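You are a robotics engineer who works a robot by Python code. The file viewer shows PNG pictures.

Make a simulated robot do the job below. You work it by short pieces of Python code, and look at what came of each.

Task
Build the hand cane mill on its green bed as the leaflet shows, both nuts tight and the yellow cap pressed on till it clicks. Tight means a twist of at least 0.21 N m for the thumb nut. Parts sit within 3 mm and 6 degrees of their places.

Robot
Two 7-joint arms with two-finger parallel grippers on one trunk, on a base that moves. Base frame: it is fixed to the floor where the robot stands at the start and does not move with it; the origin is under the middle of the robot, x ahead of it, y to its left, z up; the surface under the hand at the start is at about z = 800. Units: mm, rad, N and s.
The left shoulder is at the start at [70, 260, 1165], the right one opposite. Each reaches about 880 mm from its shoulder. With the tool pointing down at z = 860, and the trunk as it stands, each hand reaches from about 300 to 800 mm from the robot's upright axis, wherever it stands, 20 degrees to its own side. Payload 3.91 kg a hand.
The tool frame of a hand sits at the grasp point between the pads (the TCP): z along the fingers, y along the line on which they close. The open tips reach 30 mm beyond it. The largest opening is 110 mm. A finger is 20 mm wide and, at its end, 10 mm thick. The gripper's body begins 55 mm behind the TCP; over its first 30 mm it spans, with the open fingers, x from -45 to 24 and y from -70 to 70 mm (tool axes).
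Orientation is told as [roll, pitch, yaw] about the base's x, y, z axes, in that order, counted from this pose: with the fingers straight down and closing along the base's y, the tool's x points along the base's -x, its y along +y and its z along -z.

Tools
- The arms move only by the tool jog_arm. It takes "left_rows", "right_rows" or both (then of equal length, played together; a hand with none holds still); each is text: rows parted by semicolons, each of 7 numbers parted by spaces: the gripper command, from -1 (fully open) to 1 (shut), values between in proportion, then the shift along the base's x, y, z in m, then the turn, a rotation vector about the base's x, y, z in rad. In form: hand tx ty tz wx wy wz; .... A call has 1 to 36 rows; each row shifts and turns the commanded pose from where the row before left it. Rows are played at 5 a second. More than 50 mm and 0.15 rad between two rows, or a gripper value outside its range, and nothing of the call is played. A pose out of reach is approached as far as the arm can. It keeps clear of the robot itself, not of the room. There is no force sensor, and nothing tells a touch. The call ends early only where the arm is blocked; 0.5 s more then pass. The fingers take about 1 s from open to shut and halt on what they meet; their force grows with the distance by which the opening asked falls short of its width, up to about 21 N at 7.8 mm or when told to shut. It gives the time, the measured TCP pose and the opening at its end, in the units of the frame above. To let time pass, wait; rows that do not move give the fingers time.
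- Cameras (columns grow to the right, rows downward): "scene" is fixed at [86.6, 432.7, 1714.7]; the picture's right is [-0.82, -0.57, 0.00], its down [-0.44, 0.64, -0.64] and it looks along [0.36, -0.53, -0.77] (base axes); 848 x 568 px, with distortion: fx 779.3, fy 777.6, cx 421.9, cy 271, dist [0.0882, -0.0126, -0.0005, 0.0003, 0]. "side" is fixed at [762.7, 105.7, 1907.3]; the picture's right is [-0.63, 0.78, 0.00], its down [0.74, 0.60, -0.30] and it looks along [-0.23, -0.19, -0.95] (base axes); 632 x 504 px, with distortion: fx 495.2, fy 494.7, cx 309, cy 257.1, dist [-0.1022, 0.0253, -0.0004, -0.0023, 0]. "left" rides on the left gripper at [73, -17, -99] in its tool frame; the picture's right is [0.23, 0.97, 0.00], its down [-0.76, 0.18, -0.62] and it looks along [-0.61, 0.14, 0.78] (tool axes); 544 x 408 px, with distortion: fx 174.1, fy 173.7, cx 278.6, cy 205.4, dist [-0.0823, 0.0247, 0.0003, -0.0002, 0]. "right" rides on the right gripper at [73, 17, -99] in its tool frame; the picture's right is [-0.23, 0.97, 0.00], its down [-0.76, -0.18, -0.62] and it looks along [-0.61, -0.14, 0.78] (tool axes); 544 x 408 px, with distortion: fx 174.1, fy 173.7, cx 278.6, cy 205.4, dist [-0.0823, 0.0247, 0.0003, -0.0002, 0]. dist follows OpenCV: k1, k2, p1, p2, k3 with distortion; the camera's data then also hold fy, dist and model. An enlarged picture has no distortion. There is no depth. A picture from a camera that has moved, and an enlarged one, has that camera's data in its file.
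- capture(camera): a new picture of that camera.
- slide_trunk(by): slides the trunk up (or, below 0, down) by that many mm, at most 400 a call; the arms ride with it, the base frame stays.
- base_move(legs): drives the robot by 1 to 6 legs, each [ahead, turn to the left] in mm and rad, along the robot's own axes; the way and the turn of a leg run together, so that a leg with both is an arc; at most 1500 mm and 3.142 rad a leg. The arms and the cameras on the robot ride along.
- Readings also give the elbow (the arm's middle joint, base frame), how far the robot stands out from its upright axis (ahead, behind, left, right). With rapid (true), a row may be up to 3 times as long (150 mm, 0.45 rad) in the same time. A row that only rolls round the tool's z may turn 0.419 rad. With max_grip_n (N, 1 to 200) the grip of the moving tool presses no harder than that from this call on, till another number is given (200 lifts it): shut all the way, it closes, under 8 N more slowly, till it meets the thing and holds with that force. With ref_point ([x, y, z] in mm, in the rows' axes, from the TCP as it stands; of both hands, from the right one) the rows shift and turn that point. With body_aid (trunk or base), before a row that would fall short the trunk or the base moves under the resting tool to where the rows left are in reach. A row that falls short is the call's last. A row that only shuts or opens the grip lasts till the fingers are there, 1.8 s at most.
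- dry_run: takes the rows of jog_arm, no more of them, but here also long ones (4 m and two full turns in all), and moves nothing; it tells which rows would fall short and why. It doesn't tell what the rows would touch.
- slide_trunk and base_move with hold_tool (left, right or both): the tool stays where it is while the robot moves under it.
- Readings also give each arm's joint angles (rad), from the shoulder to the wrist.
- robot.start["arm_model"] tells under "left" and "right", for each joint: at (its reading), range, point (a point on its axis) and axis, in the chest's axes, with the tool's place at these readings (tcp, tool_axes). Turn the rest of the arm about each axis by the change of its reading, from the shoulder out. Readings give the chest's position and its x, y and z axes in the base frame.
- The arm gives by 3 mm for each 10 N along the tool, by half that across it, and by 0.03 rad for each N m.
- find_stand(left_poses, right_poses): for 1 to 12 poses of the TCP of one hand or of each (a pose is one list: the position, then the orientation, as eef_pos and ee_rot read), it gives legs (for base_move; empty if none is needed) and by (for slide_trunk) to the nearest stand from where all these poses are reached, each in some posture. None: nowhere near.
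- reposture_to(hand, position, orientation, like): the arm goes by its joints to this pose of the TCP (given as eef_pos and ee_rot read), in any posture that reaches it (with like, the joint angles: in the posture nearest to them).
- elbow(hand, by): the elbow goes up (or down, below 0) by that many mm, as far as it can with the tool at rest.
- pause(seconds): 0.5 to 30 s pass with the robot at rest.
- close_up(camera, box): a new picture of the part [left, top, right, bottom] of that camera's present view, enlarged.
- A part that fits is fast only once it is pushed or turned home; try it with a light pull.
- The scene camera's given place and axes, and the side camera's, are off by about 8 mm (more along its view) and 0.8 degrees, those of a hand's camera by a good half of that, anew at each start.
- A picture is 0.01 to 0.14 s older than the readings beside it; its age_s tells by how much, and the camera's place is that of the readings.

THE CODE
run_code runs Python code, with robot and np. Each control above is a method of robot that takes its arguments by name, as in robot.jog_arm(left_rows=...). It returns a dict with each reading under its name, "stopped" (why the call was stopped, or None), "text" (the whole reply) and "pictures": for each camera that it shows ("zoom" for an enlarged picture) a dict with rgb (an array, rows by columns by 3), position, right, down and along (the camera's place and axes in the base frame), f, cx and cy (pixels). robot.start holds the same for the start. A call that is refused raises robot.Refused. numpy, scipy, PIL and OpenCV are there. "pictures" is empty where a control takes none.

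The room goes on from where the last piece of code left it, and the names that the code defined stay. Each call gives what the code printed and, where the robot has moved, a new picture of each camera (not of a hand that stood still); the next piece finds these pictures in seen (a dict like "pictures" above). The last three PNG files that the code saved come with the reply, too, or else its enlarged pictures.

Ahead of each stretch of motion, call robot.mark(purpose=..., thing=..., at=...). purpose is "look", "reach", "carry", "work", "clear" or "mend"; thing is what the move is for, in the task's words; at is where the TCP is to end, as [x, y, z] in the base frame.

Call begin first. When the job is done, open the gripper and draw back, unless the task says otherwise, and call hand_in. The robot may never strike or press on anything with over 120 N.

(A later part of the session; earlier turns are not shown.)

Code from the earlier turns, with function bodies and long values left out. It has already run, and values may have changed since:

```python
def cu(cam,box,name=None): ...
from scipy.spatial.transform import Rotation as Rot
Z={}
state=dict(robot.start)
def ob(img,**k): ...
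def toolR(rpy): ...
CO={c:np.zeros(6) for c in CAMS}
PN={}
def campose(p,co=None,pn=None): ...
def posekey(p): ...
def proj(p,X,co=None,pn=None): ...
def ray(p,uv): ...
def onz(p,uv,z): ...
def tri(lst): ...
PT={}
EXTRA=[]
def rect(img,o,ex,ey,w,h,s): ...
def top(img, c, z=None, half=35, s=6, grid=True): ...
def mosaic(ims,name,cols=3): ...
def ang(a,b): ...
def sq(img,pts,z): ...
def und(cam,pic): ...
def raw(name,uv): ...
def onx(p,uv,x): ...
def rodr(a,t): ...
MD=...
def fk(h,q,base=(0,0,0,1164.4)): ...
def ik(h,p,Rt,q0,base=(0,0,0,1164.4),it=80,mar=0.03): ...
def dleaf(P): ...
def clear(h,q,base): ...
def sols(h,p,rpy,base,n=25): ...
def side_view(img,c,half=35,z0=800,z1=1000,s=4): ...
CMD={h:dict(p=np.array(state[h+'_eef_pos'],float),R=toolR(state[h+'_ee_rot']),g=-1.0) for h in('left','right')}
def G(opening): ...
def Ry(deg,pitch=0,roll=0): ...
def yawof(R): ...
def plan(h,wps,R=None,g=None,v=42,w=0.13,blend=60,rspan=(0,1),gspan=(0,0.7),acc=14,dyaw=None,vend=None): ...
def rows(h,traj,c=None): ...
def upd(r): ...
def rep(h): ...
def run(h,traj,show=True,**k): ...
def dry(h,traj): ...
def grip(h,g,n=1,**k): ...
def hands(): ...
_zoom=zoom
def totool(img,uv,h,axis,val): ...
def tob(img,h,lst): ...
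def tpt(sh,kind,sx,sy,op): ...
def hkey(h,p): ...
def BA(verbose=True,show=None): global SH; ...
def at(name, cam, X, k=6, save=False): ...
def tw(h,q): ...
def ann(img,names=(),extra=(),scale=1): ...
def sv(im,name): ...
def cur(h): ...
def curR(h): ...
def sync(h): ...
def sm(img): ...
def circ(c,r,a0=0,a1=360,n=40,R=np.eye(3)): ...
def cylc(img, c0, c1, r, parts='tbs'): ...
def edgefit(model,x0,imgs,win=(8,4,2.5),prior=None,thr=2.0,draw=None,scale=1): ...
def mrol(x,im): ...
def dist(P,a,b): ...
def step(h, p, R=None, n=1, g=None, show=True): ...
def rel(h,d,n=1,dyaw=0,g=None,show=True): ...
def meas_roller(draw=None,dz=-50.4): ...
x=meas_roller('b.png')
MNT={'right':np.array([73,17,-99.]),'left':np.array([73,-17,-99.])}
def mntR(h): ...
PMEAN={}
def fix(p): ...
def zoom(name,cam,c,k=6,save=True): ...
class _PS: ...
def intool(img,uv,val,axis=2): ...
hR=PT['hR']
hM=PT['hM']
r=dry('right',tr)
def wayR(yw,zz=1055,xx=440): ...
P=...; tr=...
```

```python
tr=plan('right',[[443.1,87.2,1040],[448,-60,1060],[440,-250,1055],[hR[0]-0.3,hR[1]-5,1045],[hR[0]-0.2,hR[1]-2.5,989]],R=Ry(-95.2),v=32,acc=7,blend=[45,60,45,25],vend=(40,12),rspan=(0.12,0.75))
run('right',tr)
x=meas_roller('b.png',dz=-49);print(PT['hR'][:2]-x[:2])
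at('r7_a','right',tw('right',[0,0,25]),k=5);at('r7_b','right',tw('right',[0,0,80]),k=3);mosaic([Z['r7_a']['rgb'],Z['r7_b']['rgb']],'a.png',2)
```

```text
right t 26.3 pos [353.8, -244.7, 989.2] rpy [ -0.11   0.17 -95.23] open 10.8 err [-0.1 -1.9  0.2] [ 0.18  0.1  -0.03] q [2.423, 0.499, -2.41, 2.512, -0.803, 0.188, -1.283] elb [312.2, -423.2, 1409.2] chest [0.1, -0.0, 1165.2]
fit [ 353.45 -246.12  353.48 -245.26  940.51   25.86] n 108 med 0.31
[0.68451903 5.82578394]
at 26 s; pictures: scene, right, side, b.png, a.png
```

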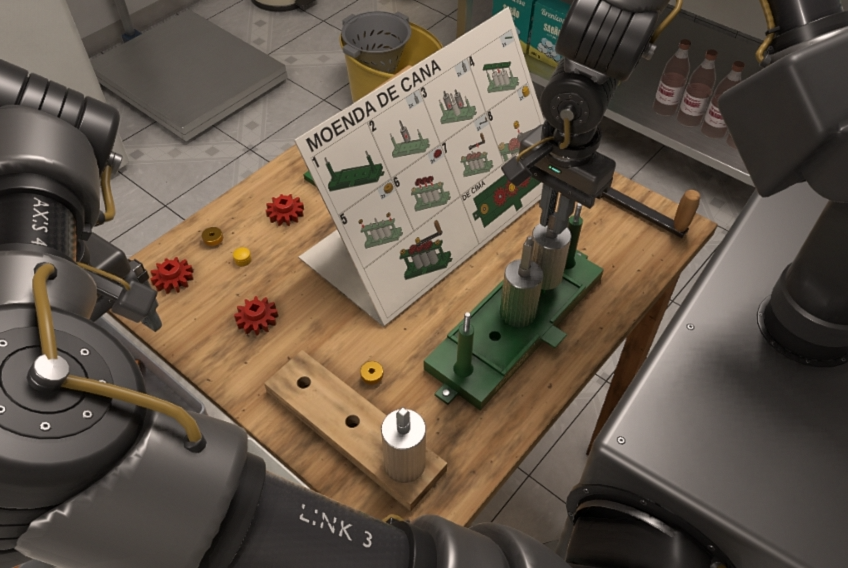

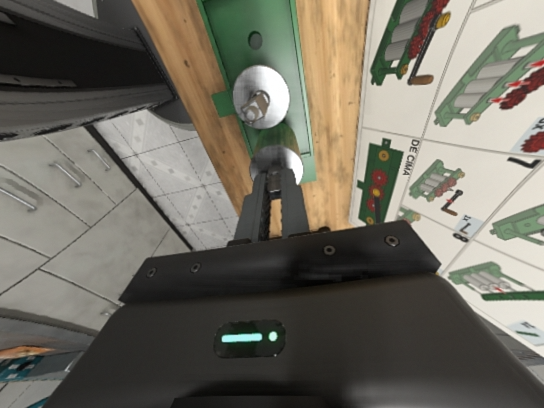

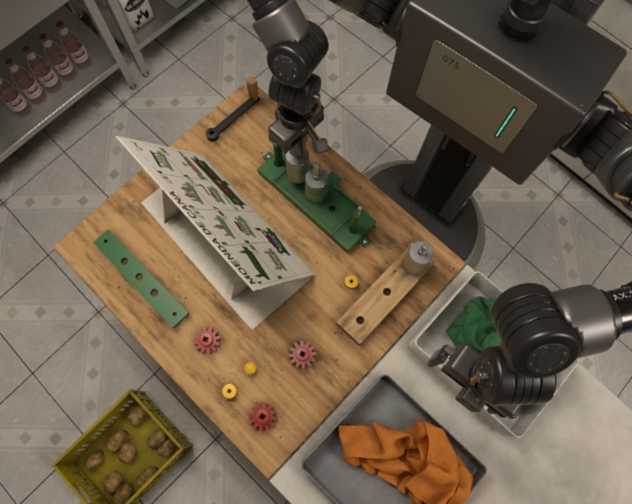

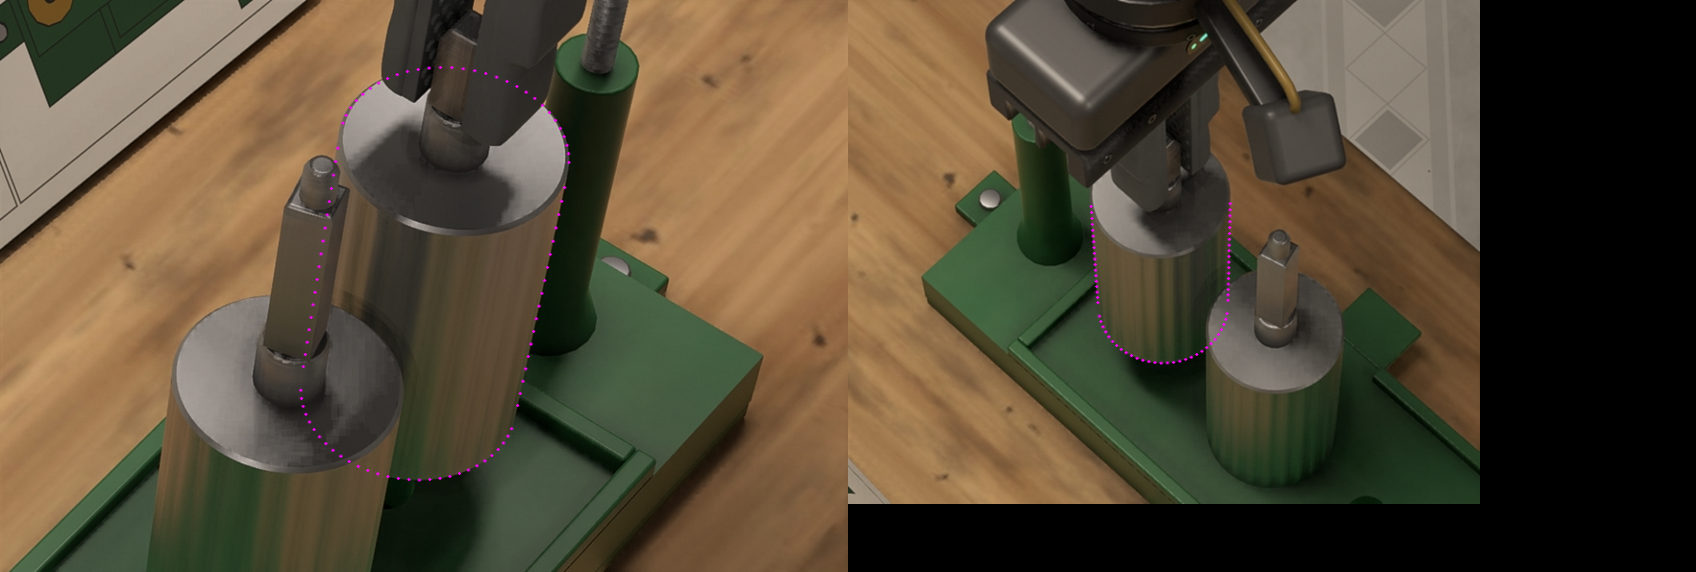

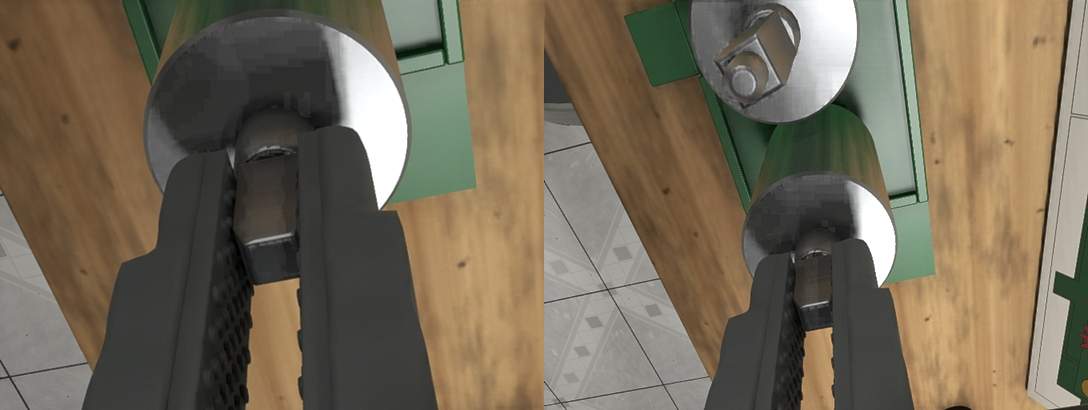

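```python
def relR(h,d,rv,n=1,g=None,show=True):
    c=CMD[h];g=c['g'] if g is None else g;d=np.array(d,float);rv=np.array(rv,float)
    return run(h,[(g,c['p']+d*k/n,Rot.from_rotvec(rv*k/n).as_matrix()@c['R']) for k in range(1,n+1)],show=show)
def align_roller(x,hole,dz,n,k=0.7):
    tl=(x[2:4]-x[0:2])/88*k; rv=np.array([tl[1],-tl[0],0.])
    tip=x[0:2]-(x[2:4]-x[0:2])/88*10
    d=hole[:2]-tip-np.cross(rv,[0,0,-147])[:2]
    relR('right',[d[0],d[1],dz],rv,n)
align_roller(x,PT['hR'],-6,3)
x=meas_roller(dz=-49);e=PT['hR'][:2]-x[:2];print(e)
if np.linalg.norm(e)<1.2:
    align_roller(x,PT['hR'],-8,3,k=0)
    x=meas_roller('b.png',dz=-49);print(PT['hR'][:2]-x[:2])
```

```text
right t 27.4 pos [353.2, -239.4, 983.5] rpy [ -0.11   0.29 -95.23] open 10.8 err [-1.4 -1.5  0.5] [-0.1   0.1  -0.02] q [2.416, 0.471, -2.428, 2.512, -0.773, 0.168, -1.271] elb [317.3, -414.9, 1407.0] chest [1.8, -0.0, 1165.6]
fit [ 353.26 -240.86  353.23 -240.2   934.37   25.85] n 96 med 0.34
[0.87336149 0.57027505]
right t 28.5 pos [356.0, -238.3, 975.6] rpy [ -0.34   0.4  -95.23] open 10.8 err [ 0.5 -1.1  0.6] [ 0.04  0.32 -0.02] q [2.335, 0.515, -2.344, 2.506, -0.86, 0.152, -1.265] elb [329.9, -426.6, 1387.2] chest [1.6, -0.5, 1167.9]
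fit [ 354.87 -239.68  355.19 -239.7   926.36   25.85] n 88 med 0.22
[-0.7374386  -0.61476134]
at 29 s; pictures: scene, right, side, b.png
```

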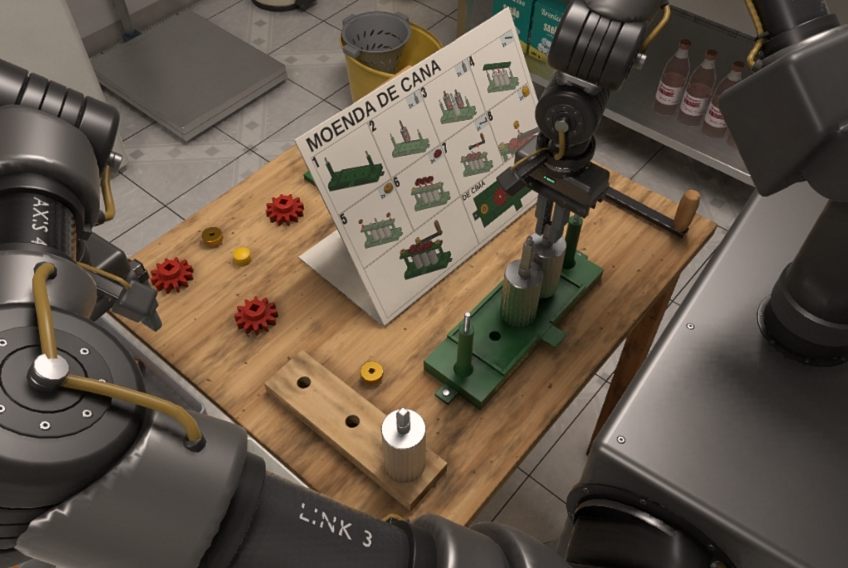

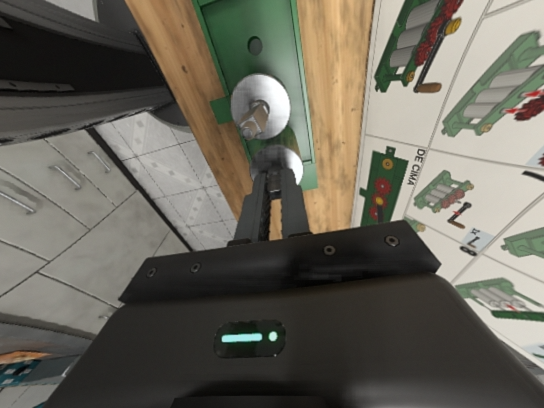

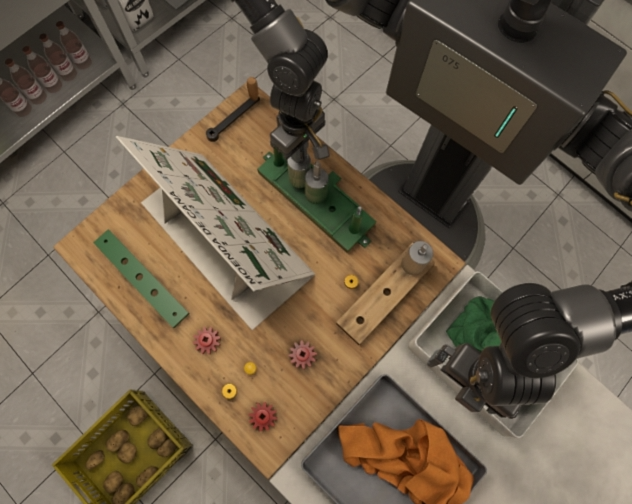

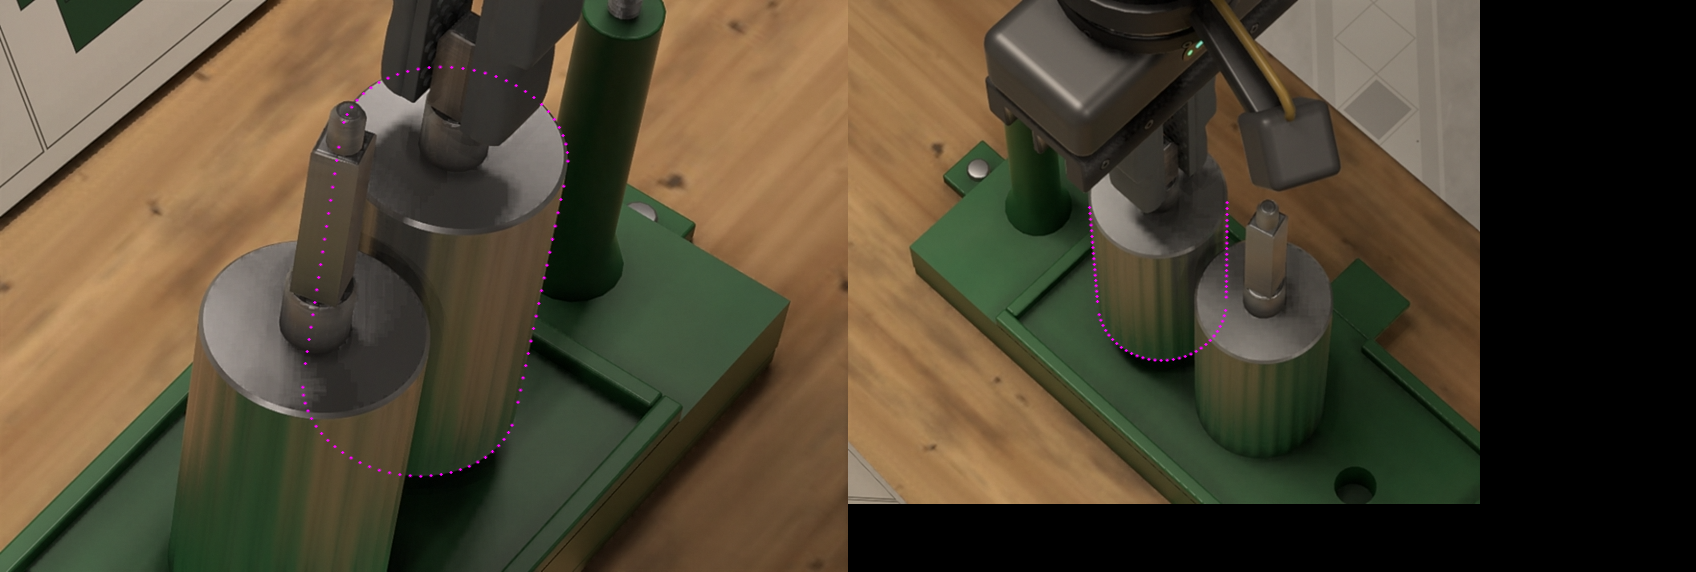

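```python
rel('right',[-0.6,-0.5,-5],n=2)
x=meas_roller(dz=-49);e=PT['hR'][:2]-x[:2];print(e)
if x[4]<922.5:
    rel('right',[e[0]*0.6,e[1]*0.6,913.2-x[4]-1],n=3)
    x=meas_roller('b.png',dz=-49);print(PT['hR'][:2]-x[:2])
```

```text
right t 29.4 pos [356.4, -239.5, 971.0] rpy [ -0.52   0.46 -95.17] open 10.8 err [ 1.5 -1.8  1. ] [0.11 0.48 0.04] q [2.29, 0.545, -2.286, 2.505, -0.918, 0.152, -1.265] elb [336.1, -434.3, 1368.5] chest [1.8, -0.2, 1166.1]
fit [ 355.06 -240.62  355.73 -240.43  921.46   25.92] n 88 med 0.25
[-0.92958229  0.32848907]
right t 30.4 pos [355.7, -238.4, 962.2] rpy [ -0.29   0.57 -95.23] open 10.9 err [ 1.4 -0.9  1.5] [ 0.2   0.25 -0.02] q [2.243, 0.553, -2.26, 2.508, -0.946, 0.117, -1.257] elb [344.6, -438.0, 1360.0] chest [1.9, -0.1, 1166.6]
fit [ 354.92 -240.09  355.36 -240.02  912.93   25.83] n 82 med 0.36
[-0.78645839 -0.19795198]
at 30 s; pictures: scene, right, side, b.png
```

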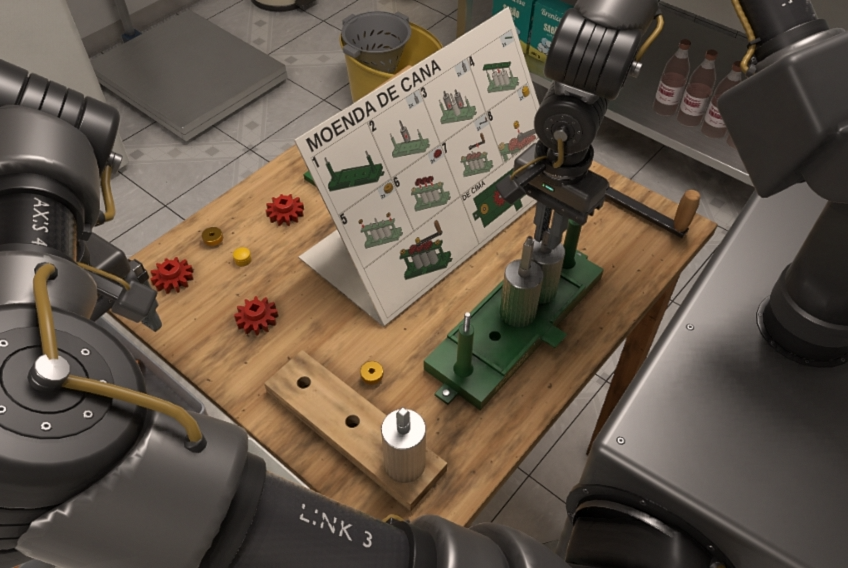

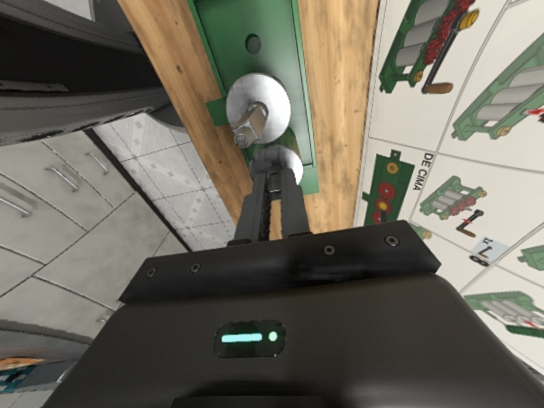

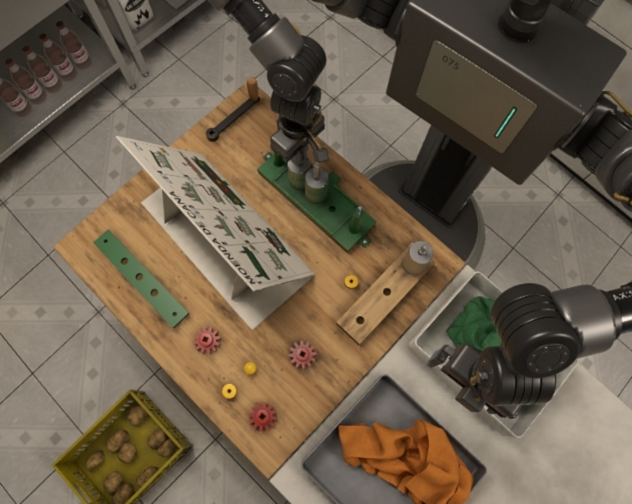

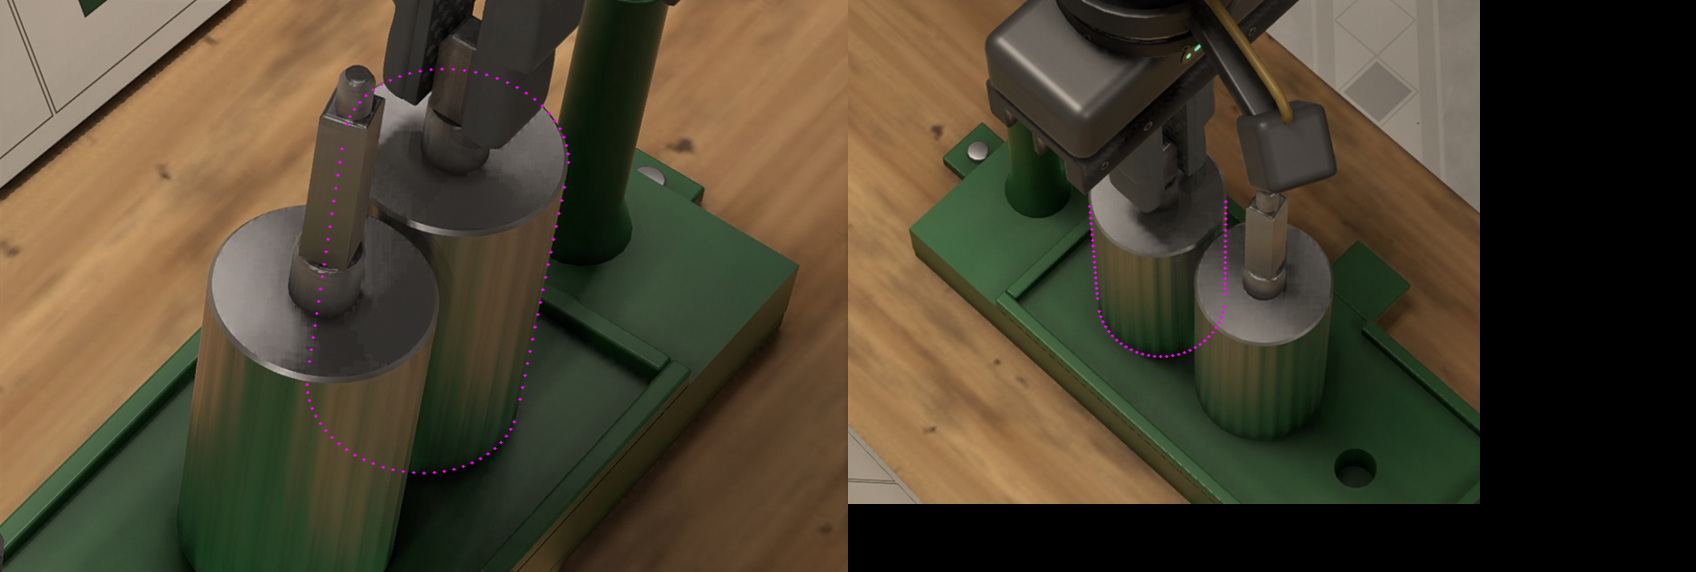

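```python
rel('right',[-0.8,-0.1,0.6],n=1,show=False)
robot.mark(purpose='clear',thing='first short roller',at=[354.3,-240.2,1030])
grip('right',G(34))
CMD['right']['p']=np.array([354.0,-240.0,961.5])
tgt=PT['R3']
robot.mark(purpose='reach',thing='second short roller',at=[tgt[0],tgt[1],959])
tr=plan('right',[[354,-240,1050],[tgt[0],tgt[1],1045],[tgt[0],tgt[1],960]],R=Ry(-95.2),blend=[30,50],rspan=(0.25,0.7),v=40,acc=9,vend=(25,10))
r=dry('right',tr);assert 'every row' in r['text']
run('right',tr)
at('r8_a','right',tw('right',[0,0,25]),k=5,save=True);p=at('s8_a','scene',tw('right',[0,0,10]),save=True);p=at('s8_b','scene',PT['hM']+[0,-25,105],save=True)
```

```text
right t 31.7 pos [354.5, -239.5, 964.2] rpy [ -0.23   0.63 -95.17] open 33.7 err [ 1.  -1.9  2.9] [0.26 0.18 0.03] q [2.29, 0.515, -2.342, 2.508, -0.867, 0.105, -1.265] elb [341.8, -426.7, 1375.4] chest [0.5, -0.1, 1165.4]
18 every row is in reach
right t 35.7 pos [354.1, 96.2, 961.3] rpy [ -0.23   0.17 -95.23] open 33.7 err [0.6 0.8 1.3] [ 0.19  0.21 -0.03] q [2.208, -0.332, -1.997, 1.866, -0.782, 0.4, -0.82] elb [360.1, -110.3, 1360.3] chest [-0.9, -0.2, 1164.2]
at 36 s; pictures: scene, right, side, r8_a.png, s8_a.png, s8_b.png
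```

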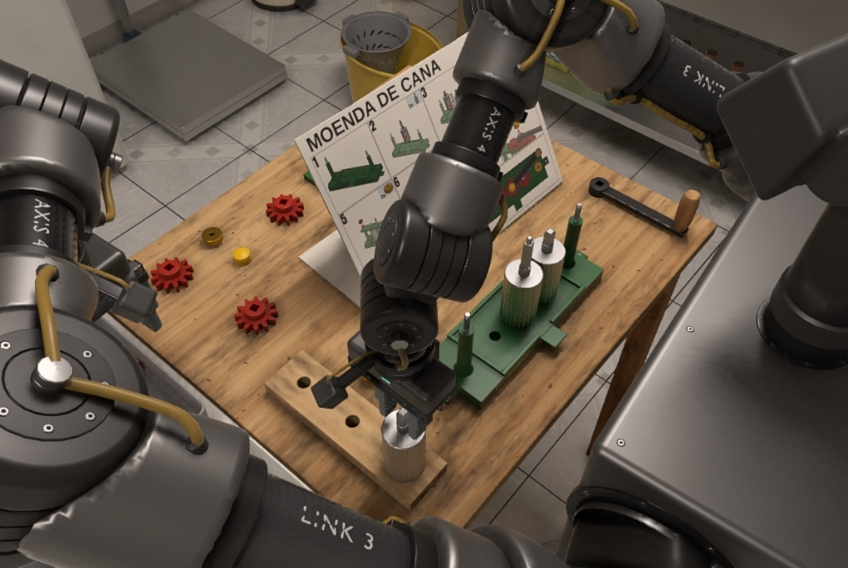

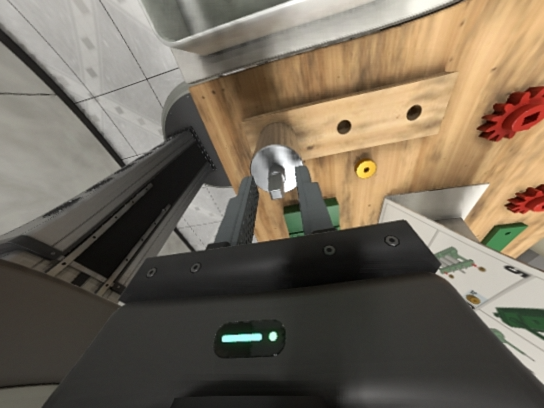

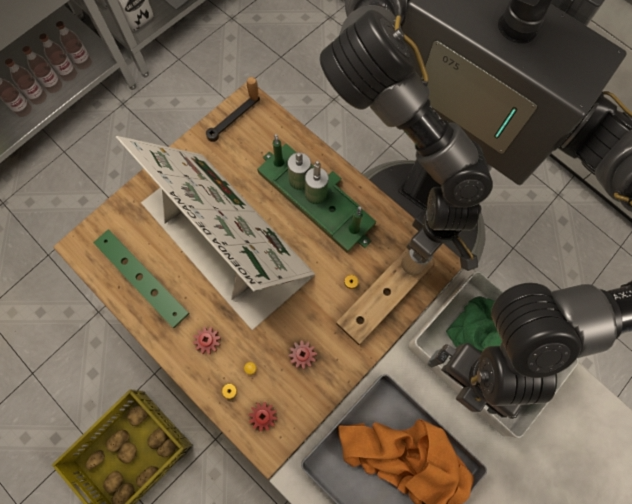

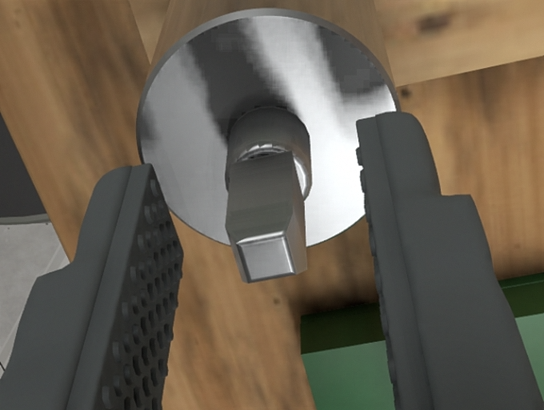

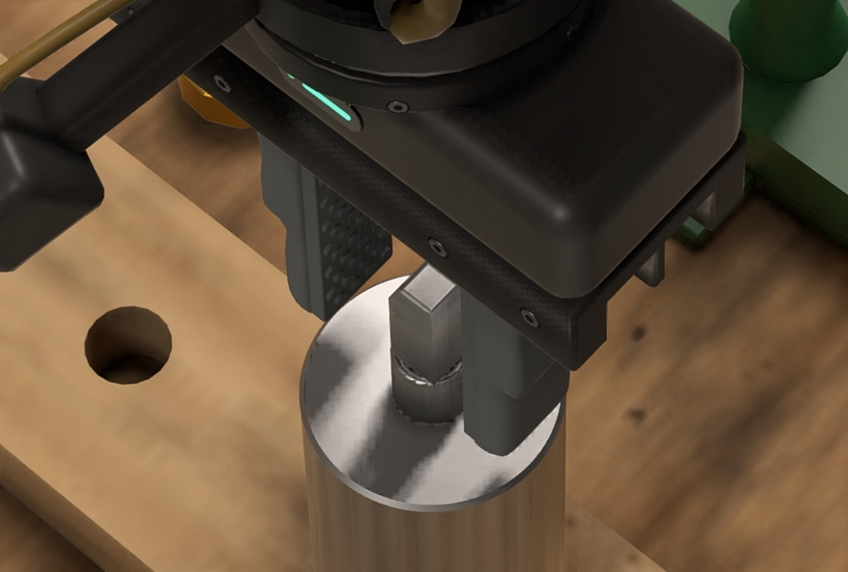

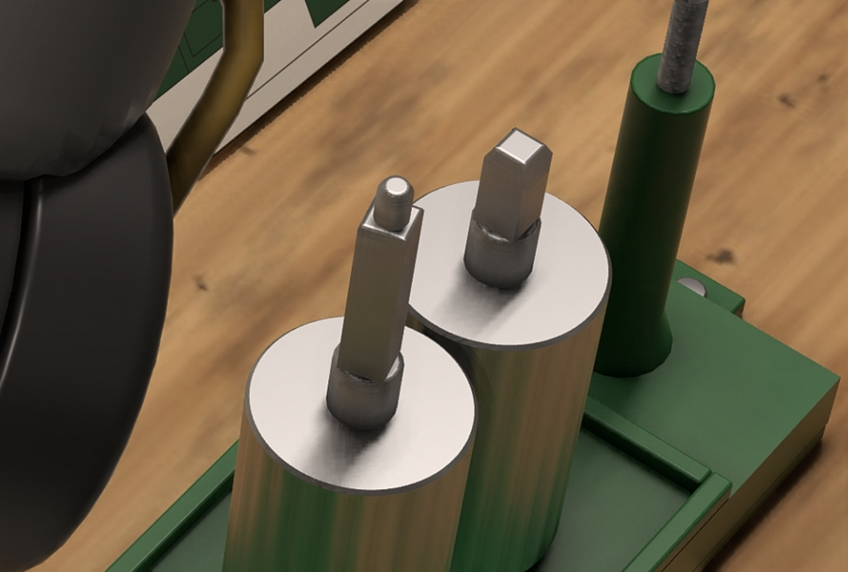

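```python
ob('r8_a',R3=(267.5,259));tob('s8_a','right',[('r2',1,1,(222,83.5)),('r1',1,-1,(437,246.5)),('r2',1,-1,(530,318))])
tob('d_t','right',[])
q=intool('r8_a',(267.5,259),10);d=curR('right')@q;print(q,d)
rel('right',[d[0],d[1],-1.5],g=G(20),show=False)
grip('right',1.0)
CMD['right']['p']=np.array([PT['R3'][0],PT['R3'][1],959.8])
hL=PT['hL']
robot.mark(purpose='carry',thing='second short roller',at=[hL[0],hL[1],963])
tr=plan('right',[[353.5,95.4,1030],[435,10,1050],[440,-128,1050],[hL[0]+0.4,hL[1]+4,1045],[hL[0]+0.2,hL[1]+2.5,989]],R=Ry(-95.2),v=32,acc=7,blend=[35,50,45,25],vend=(40,12))
P=np.array([t[1] for t in tr]);print([np.linalg.norm(P[:,:2]-q[:2],axis=1).min().round(1) for q in(hM,PT['studL'],PT['studR'])])
r=dry('right',tr);assert 'every row' in r['text']
run('right',tr)
x=meas_roller('b.png',dz=-49);print(PT['hL'][:2]-x[:2])
```

```text
[-1.05920295  0.31129054 10.        ] [  0.17642438  -1.04962541 -10.00429776]
right t 37.7 pos [354.9, 93.8, 960.0] rpy [ -0.23   0.17 -95.23] open 10.8 err [ 1.2 -0.6  1.5] [ 0.19  0.21 -0.03] q [2.204, -0.33, -1.998, 1.869, -0.782, 0.394, -0.822] elb [358.1, -110.7, 1360.7] chest [-1.0, 0.0, 1164.2]
[np.float64(56.7), np.float64(66.6), np.float64(181.7)]
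20 every row is in reach
right t 42.2 pos [363.6, -128.8, 988.6] rpy [ -0.34   0.17 -95.23] open 10.8 err [-0.2  1.3 -0.4] [ 0.2   0.33 -0.03] q [2.306, 0.218, -2.175, 2.377, -0.789, 0.237, -1.021] elb [358.9, -316.3, 1406.0] chest [-0.1, -0.4, 1166.2]
fit [ 363.69 -129.83  364.03 -129.58  938.97   25.94] n 144 med 0.33
[-0.06857546 -2.72988701]
at 42 s; pictures: scene, right, side, b.png
```

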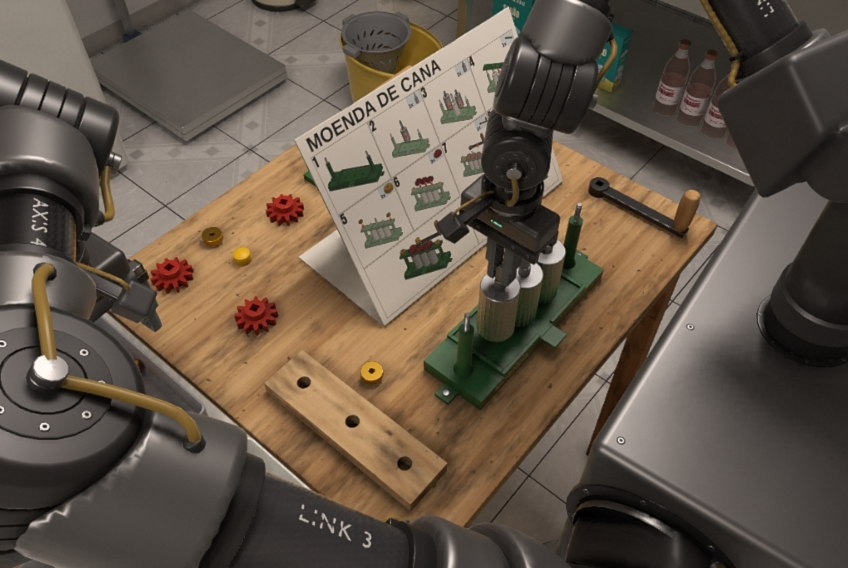

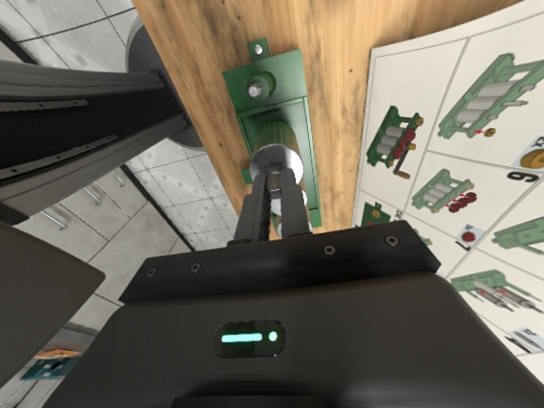

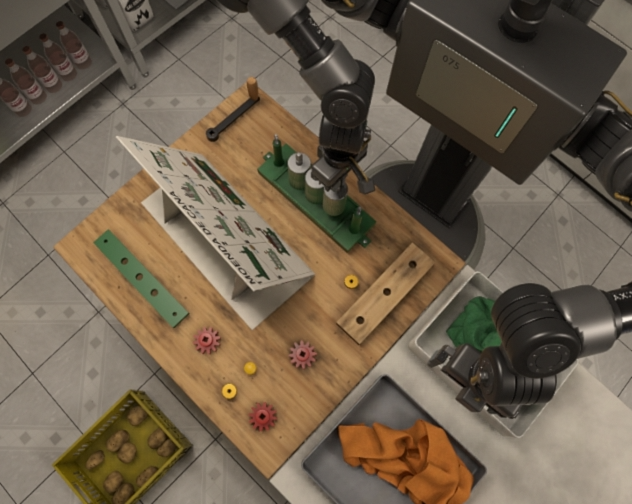

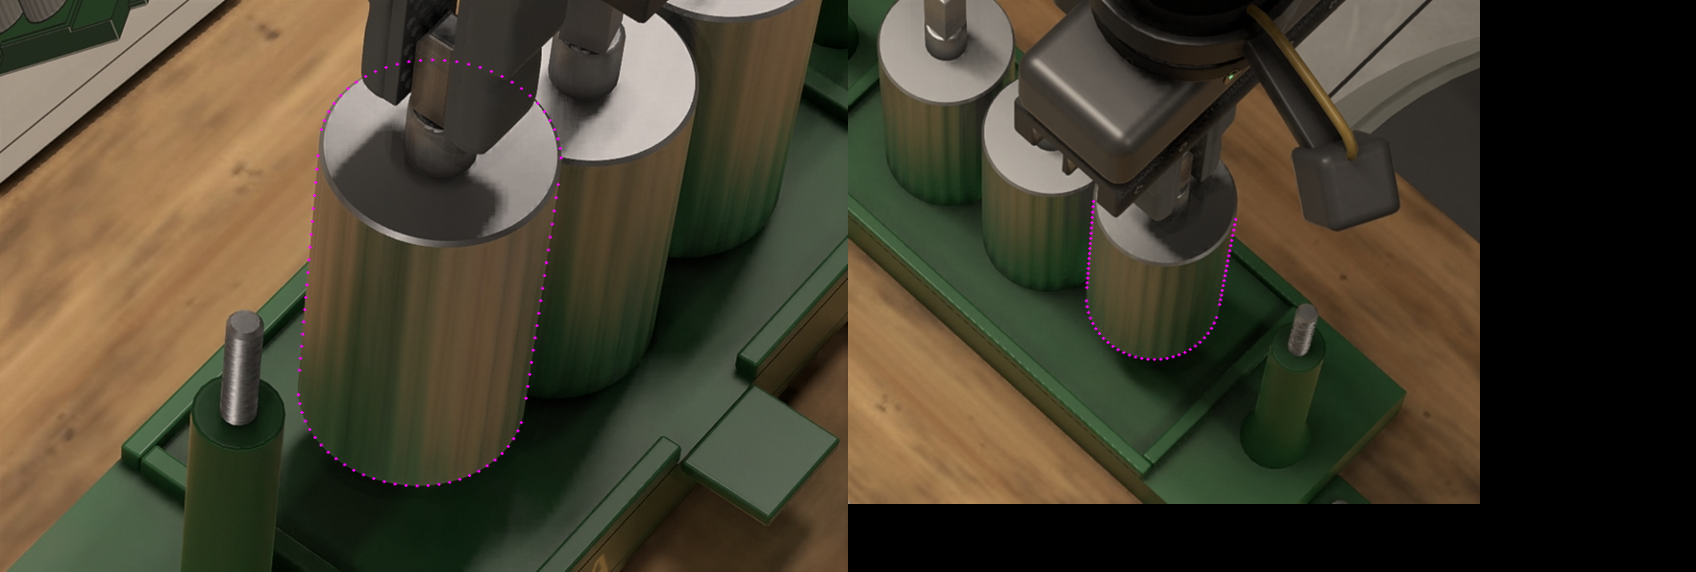

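```python
at('r9_a','right',PT['studL']+[0,0,-40],k=4,save=True)
align_roller(x,PT['hL'],-6,3)
x=meas_roller(dz=-49.5);e=PT['hL'][:2]-x[:2];print(e)
if np.linalg.norm(e)<1.2:
    z0=x[4];align_roller(x,PT['hL'],-10,3,k=0)
    x=meas_roller(dz=-49.5);e=PT['hL'][:2]-x[:2];print(e)
    if x[4]<z0-8.5:
        rel('right',[e[0]*0.8,e[1]*0.8,913.1-x[4]-0.8],n=3)
        x=meas_roller('b.png',dz=-49.5);print(PT['hL'][:2]-x[:2])
```

```text
right t 43.8 pos [365.0, -133.7, 981.9] rpy [ -0.34   0.17 -95.23] open 10.8 err [ 1.6 -0.6 -1.1] [ 0.09  0.48 -0.02] q [2.297, 0.218, -2.196, 2.381, -0.782, 0.216, -1.03] elb [364.7, -318.5, 1401.4] chest [0.0, -0.4, 1165.9]
fit [ 364.38 -133.3   364.68 -133.12  932.68   25.96] n 143 med 0.27
[-0.75477853  0.73847316]
right t 44.8 pos [364.2, -131.6, 972.8] rpy [-2.300e-01  6.000e-02 -9.523e+01] open 10.8 err [ 1.5  0.7 -0.2] [-0.04  0.38 -0.03] q [2.272, 0.204, -2.199, 2.384, -0.784, 0.187, -1.021] elb [370.7, -312.1, 1395.0] chest [0.1, -0.6, 1165.9]
fit [ 363.32 -132.11  363.44 -131.89  923.72   25.98] n 140 med 0.23
[ 0.30160321 -0.44676572]
right t 45.9 pos [363.9, -133.1, 961.9] rpy [ -0.23   0.17 -95.23] open 10.8 err [ 1.  -0.4  0.3] [ 0.08  0.37 -0.02] q [2.241, 0.202, -2.211, 2.384, -0.785, 0.152, -1.028] elb [376.0, -313.2, 1385.3] chest [-0.2, -0.4, 1166.0]
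fit [ 363.84 -133.28  363.9  -133.18  913.01   25.98] n 137 med 0.26
[-0.210234    0.72326656]
at 46 s; pictures: scene, right, side, r9_a.png, b.png
```

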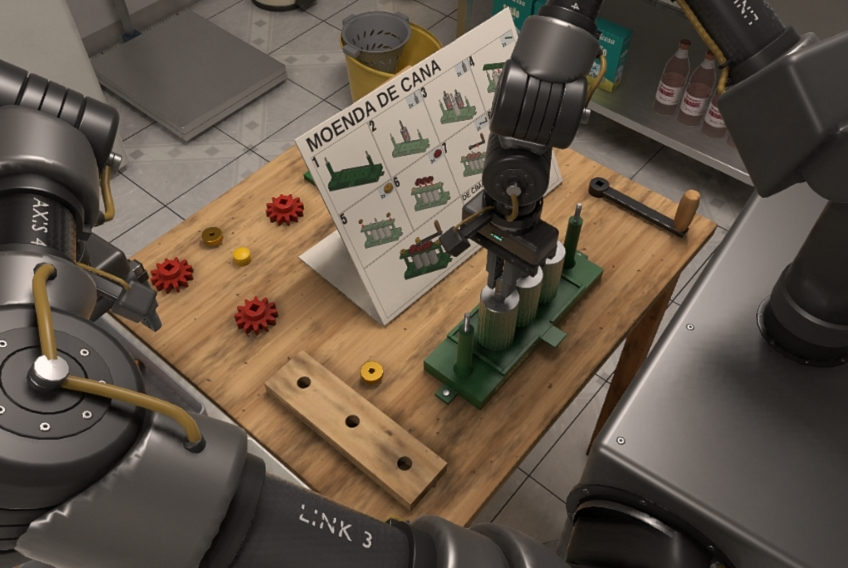

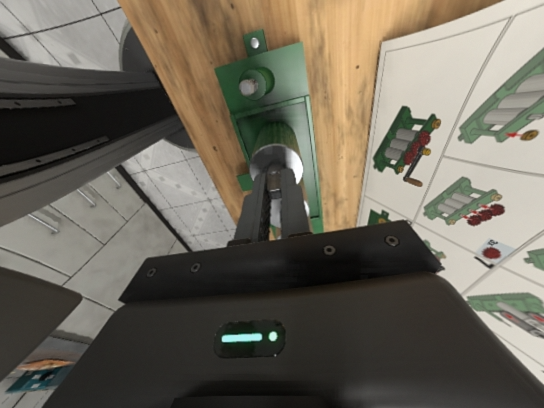

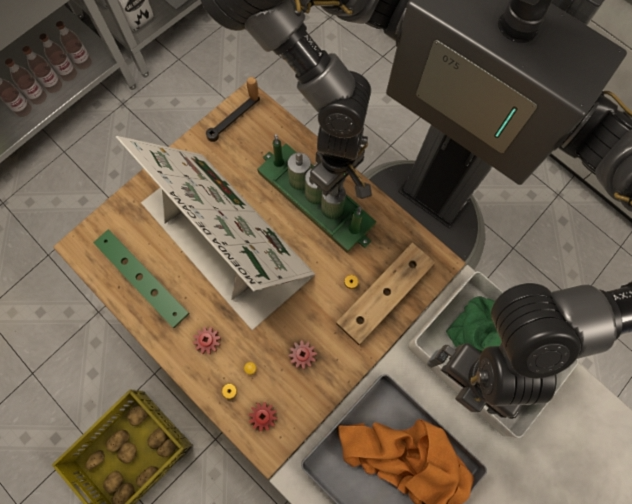

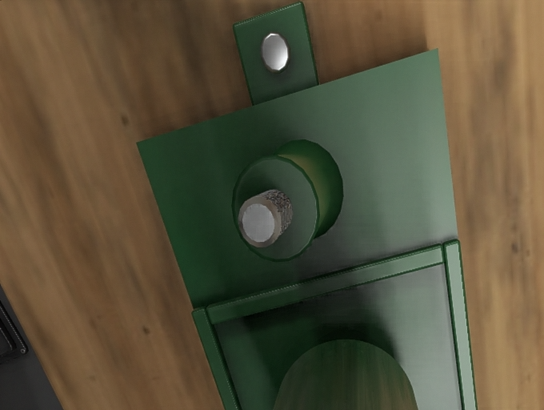

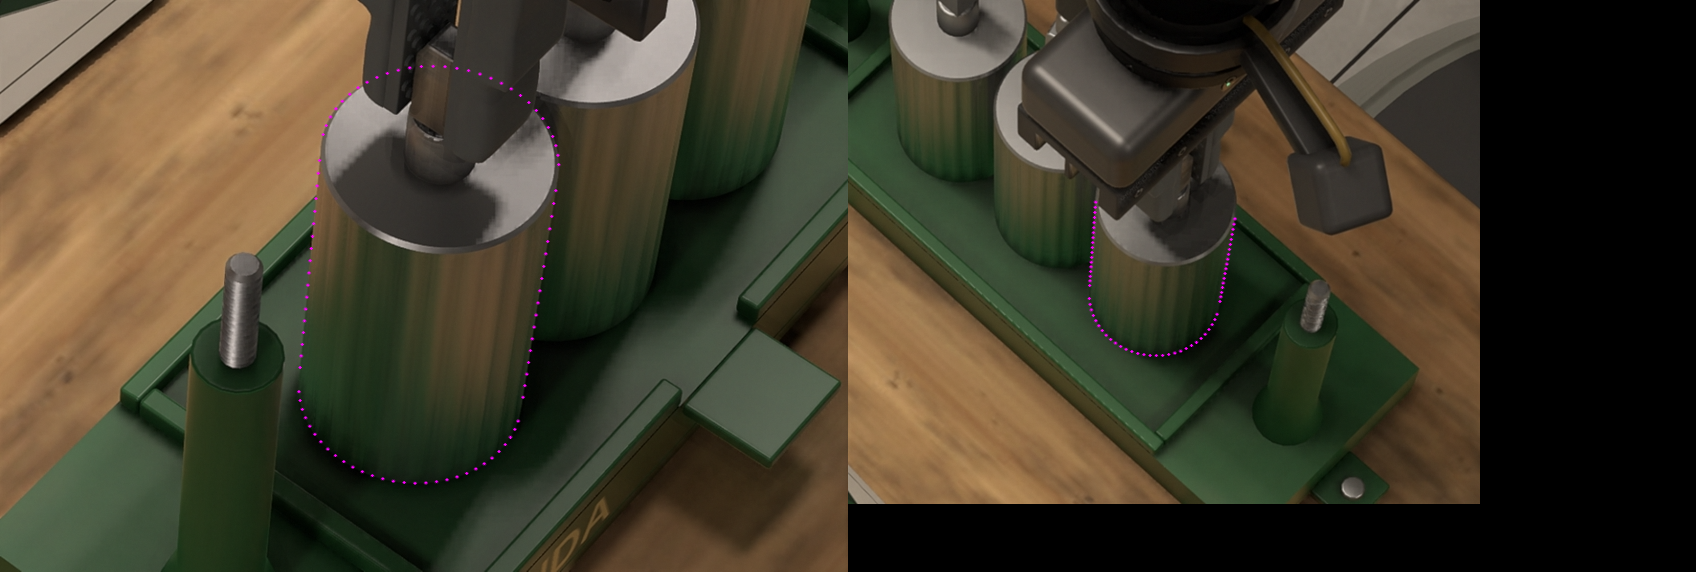

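```python
import warnings;warnings.filterwarnings('ignore')
PC=onz('d_plate',[(143.3,69.7),(238,167.5),(311.5,244),(386.5,321.5),(487,426)],812.5);print(PC.round(1),ang(PC[0],PC[-1])-90,np.linalg.norm(PC[0]-PC[-1]))
QR=np.array(state['right_joint angles']);QL=np.array(state['left_joint angles'])
def ikfree(h,p,base,q0):
    # tool down, yaw free
    q=np.array(q0,float);rg=MD[h]['rng'];p=np.array(p,float)
    for k in range(60):
        t,R,pts,axs=fk(h,q,base)
        e=np.concatenate([(p-t)/300,np.cross(R[:,2],[0,0,-1])[:2]])
        if np.linalg.norm(e)<1e-3 and R[2,2]<0: return q
        J=np.concatenate([np.cross(axs,t-pts).T/300,axs.T[:2]])
        for _ in range(3):
            dq=J.T@np.linalg.solve(J@J.T+1e-3*np.eye(5),e)
            bad=((q<=rg[:,0]+.05)&(dq<0))|((q>=rg[:,1]-.05)&(dq>0))
            if not bad.any(): break
            J=J.copy();J[:,bad]=0
        q=np.clip(q+dq*min(1,0.4/(np.abs(dq).max()+1e-9)),rg[:,0]+.05,rg[:,1]-.05)
SEED={h:[np.array([a,b,c,1.2,e,0.6,0]) for a,b,c,e in((2.2,.4,-2.1,-1.0),(2.0,0,-2.3,-.7),(2.1,.1,-2.5,-.5),(1.9,.6,-1.7,-1.3),(2.1,-.3,-2.2,-.9))] for h in('left','right')}
def ev(h,p,base):
    S=[q for q in (ikfree(h,p,base,s) for s in SEED[h]) if q is not None]
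    if not S: return '   -    '
    c=[clear(h,q,base) for q in S];return f'{min(c):3.0f}-{max(c):3.0f}({np.mean([q[3] for q in S]):.1f})'
for xy in((0,0),(45,-80),(75,-130),(110,-150)):
    for hd in(15,35,55):
        print(xy,hd,'plate',[ev('right',(PC[2][0],PC[2][1],832),(*xy,np.radians(hd),z)) for z in(1165,1240)],'bed',[ev('right',(359,-186,950),(*xy,np.radians(hd),z)) for z in(1165,1240)])
for xy in((0,0),(45,-80),(75,-130),(110,-150)):
    for hd in(-20,-35,-50):
        b=(*xy,np.radians(hd),1165)
        print(xy,hd,{n:ev('left',p,b) for n,p in dict(GA=(780,-158,845),N2=(831,-45,833),GB=(826,44,845),sL=(370,-62,962),sR=(348,-311,962),hL=(364,-133,972),hM=(359,-186,972)).items()},'R:hM',ev('right',(359,-186,950),b))
```

```text
[[ 760.9 -502.   812.5]
 [ 767.  -431.3  812.5]
 [ 771.9 -377.4  812.5]
 [ 776.6 -323.7  812.5]
 [ 782.9 -253.1  812.5]] -5.063314584728374 249.84353233091218
(0, 0) 15 plate ['   -    ', '   -    '] bed ['   -    ', '   -    ']
(0, 0) 35 plate [' 70- 79(0.9)', ' 85- 88(0.8)'] bed ['   -    ', '   -    ']
(0, 0) 55 plate [' 67- 72(0.8)', ' 95- 96(0.9)'] bed ['   -    ', '   -    ']
(45, -80) 15 plate [' 74- 85(1.0)', ' 84- 92(0.8)'] bed ['   -    ', '   -    ']
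(45, -80) 35 plate [' 87-103(1.3)', '112-121(1.3)'] bed ['   -    ', '   -    ']
(45, -80) 55 plate [' 69- 79(1.4)', ' 86- 94(1.3)'] bed ['   -    ', '   -    ']
(75, -130) 15 plate [' 88-104(1.2)', '103-112(1.1)'] bed ['   -    ', '   -    ']
(75, -130) 35 plate [' 99-119(1.5)', '127-137(1.5)'] bed ['   -    ', '   -    ']
(75, -130) 55 plate [' 73- 81(1.6)', ' 75-111(1.5)'] bed ['   -    ', '   -    ']
(110, -150) 15 plate ['103-122(1.4)', '119-130(1.3)'] bed ['   -    ', '   -    ']
(110, -150) 35 plate ['106-133(1.7)', '142-151(1.6)'] bed ['   -    ', '   -    ']
(110, -150) 55 plate [' 81- 90(1.8)', ' 79-123(1.7)'] bed ['   -    ', '   -    ']
(0, 0) -20 {'GA': '   -    ', 'N2': '   -    ', 'GB': '   -    ', 'sL': '233-233(2.3)', 'sR': '   -    ', 'hL': '233-233(2.0)', 'hM': '230-230(1.9)'} R:hM 219-219(2.1)
(0, 0) -35 {'GA': '   -    ', 'N2': '   -    ', 'GB': '140-154(0.6)', 'sL': '   -    ', 'sR': '217-217(1.6)', 'hL': '233-233(2.3)', 'hM': '230-230(2.1)'} R:hM 219-219(1.9)
(0, 0) -50 {'GA': ' 79- 82(0.9)', 'N2': '118-120(0.8)', 'GB': '184-193(1.0)', 'sL': '   -    ', 'sR': '217-217(1.9)', 'hL': '   -    ', 'hM': '230-230(2.4)'} R:hM    -    
(45, -80) -20 {'GA': '   -    ', 'N2': '   -    ', 'GB': '133-149(0.5)', 'sL': '   -    ', 'sR': '217-217(1.8)', 'hL': '233-233(2.4)', 'hM': '230-230(2.2)'} R:hM 219-219(2.2)
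(45, -80) -35 {'GA': ' 86- 90(1.1)', 'N2': '125-131(1.0)', 'GB': '185-197(1.1)', 'sL': '   -    ', 'sR': '217-217(2.0)', 'hL': '   -    ', 'hM': '230-230(2.5)'} R:hM 219-219(1.9)
(45, -80) -50 {'GA': '107-111(1.4)', 'N2': '149-155(1.3)', 'GB': '202-209(1.3)', 'sL': '   -    ', 'sR': '217-217(2.3)', 'hL': '   -    ', 'hM': '   -    '} R:hM    -    
(75, -130) -20 {'GA': ' 76- 80(0.9)', 'N2': '103-108(0.8)', 'GB': '173-183(1.0)', 'sL': '   -    ', 'sR': '217-217(2.0)', 'hL': '   -    ', 'hM': '230-230(2.4)'} R:hM 219-219(2.2)
(75, -130) -35 {'GA': '104-108(1.4)', 'N2': '143-151(1.2)', 'GB': '195-206(1.3)', 'sL': '   -    ', 'sR': '217-217(2.2)', 'hL': '   -    ', 'hM': '   -    '} R:hM    -    
(75, -130) -50 {'GA': '117-123(1.6)', 'N2': '160-164(1.5)', 'GB': '212-214(1.4)', 'sL': '   -    ', 'sR': '217-217(2.5)', 'hL': '   -    ', 'hM': '   -    '} R:hM    -    
(110, -150) -20 {'GA': ' 95- 99(1.2)', 'N2': '133-142(1.1)', 'GB': '187-201(1.2)', 'sL': '   -    ', 'sR': '217-217(2.1)', 'hL': '   -    ', 'hM': '   -    '} R:hM 219-219(2.2)
(110, -150) -35 {'GA': '117-120(1.6)', 'N2': '158-166(1.5)', 'GB': '204-212(1.5)', 'sL': '   -    ', 'sR': '217-217(2.3)', 'hL': '   -    ', 'hM': '   -    '} R:hM    -    
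(110, -150) -50 {'GA': '127-131(1.8)', 'N2': '172-174(1.6)', 'GB': '216-217(1.6)', 'sL': '   -    ', 'sR': '   -    ', 'hL': '   -    ', 'hM': '   -    '} R:hM    -
at 46 s; pictures: none, as the robot has not moved
```

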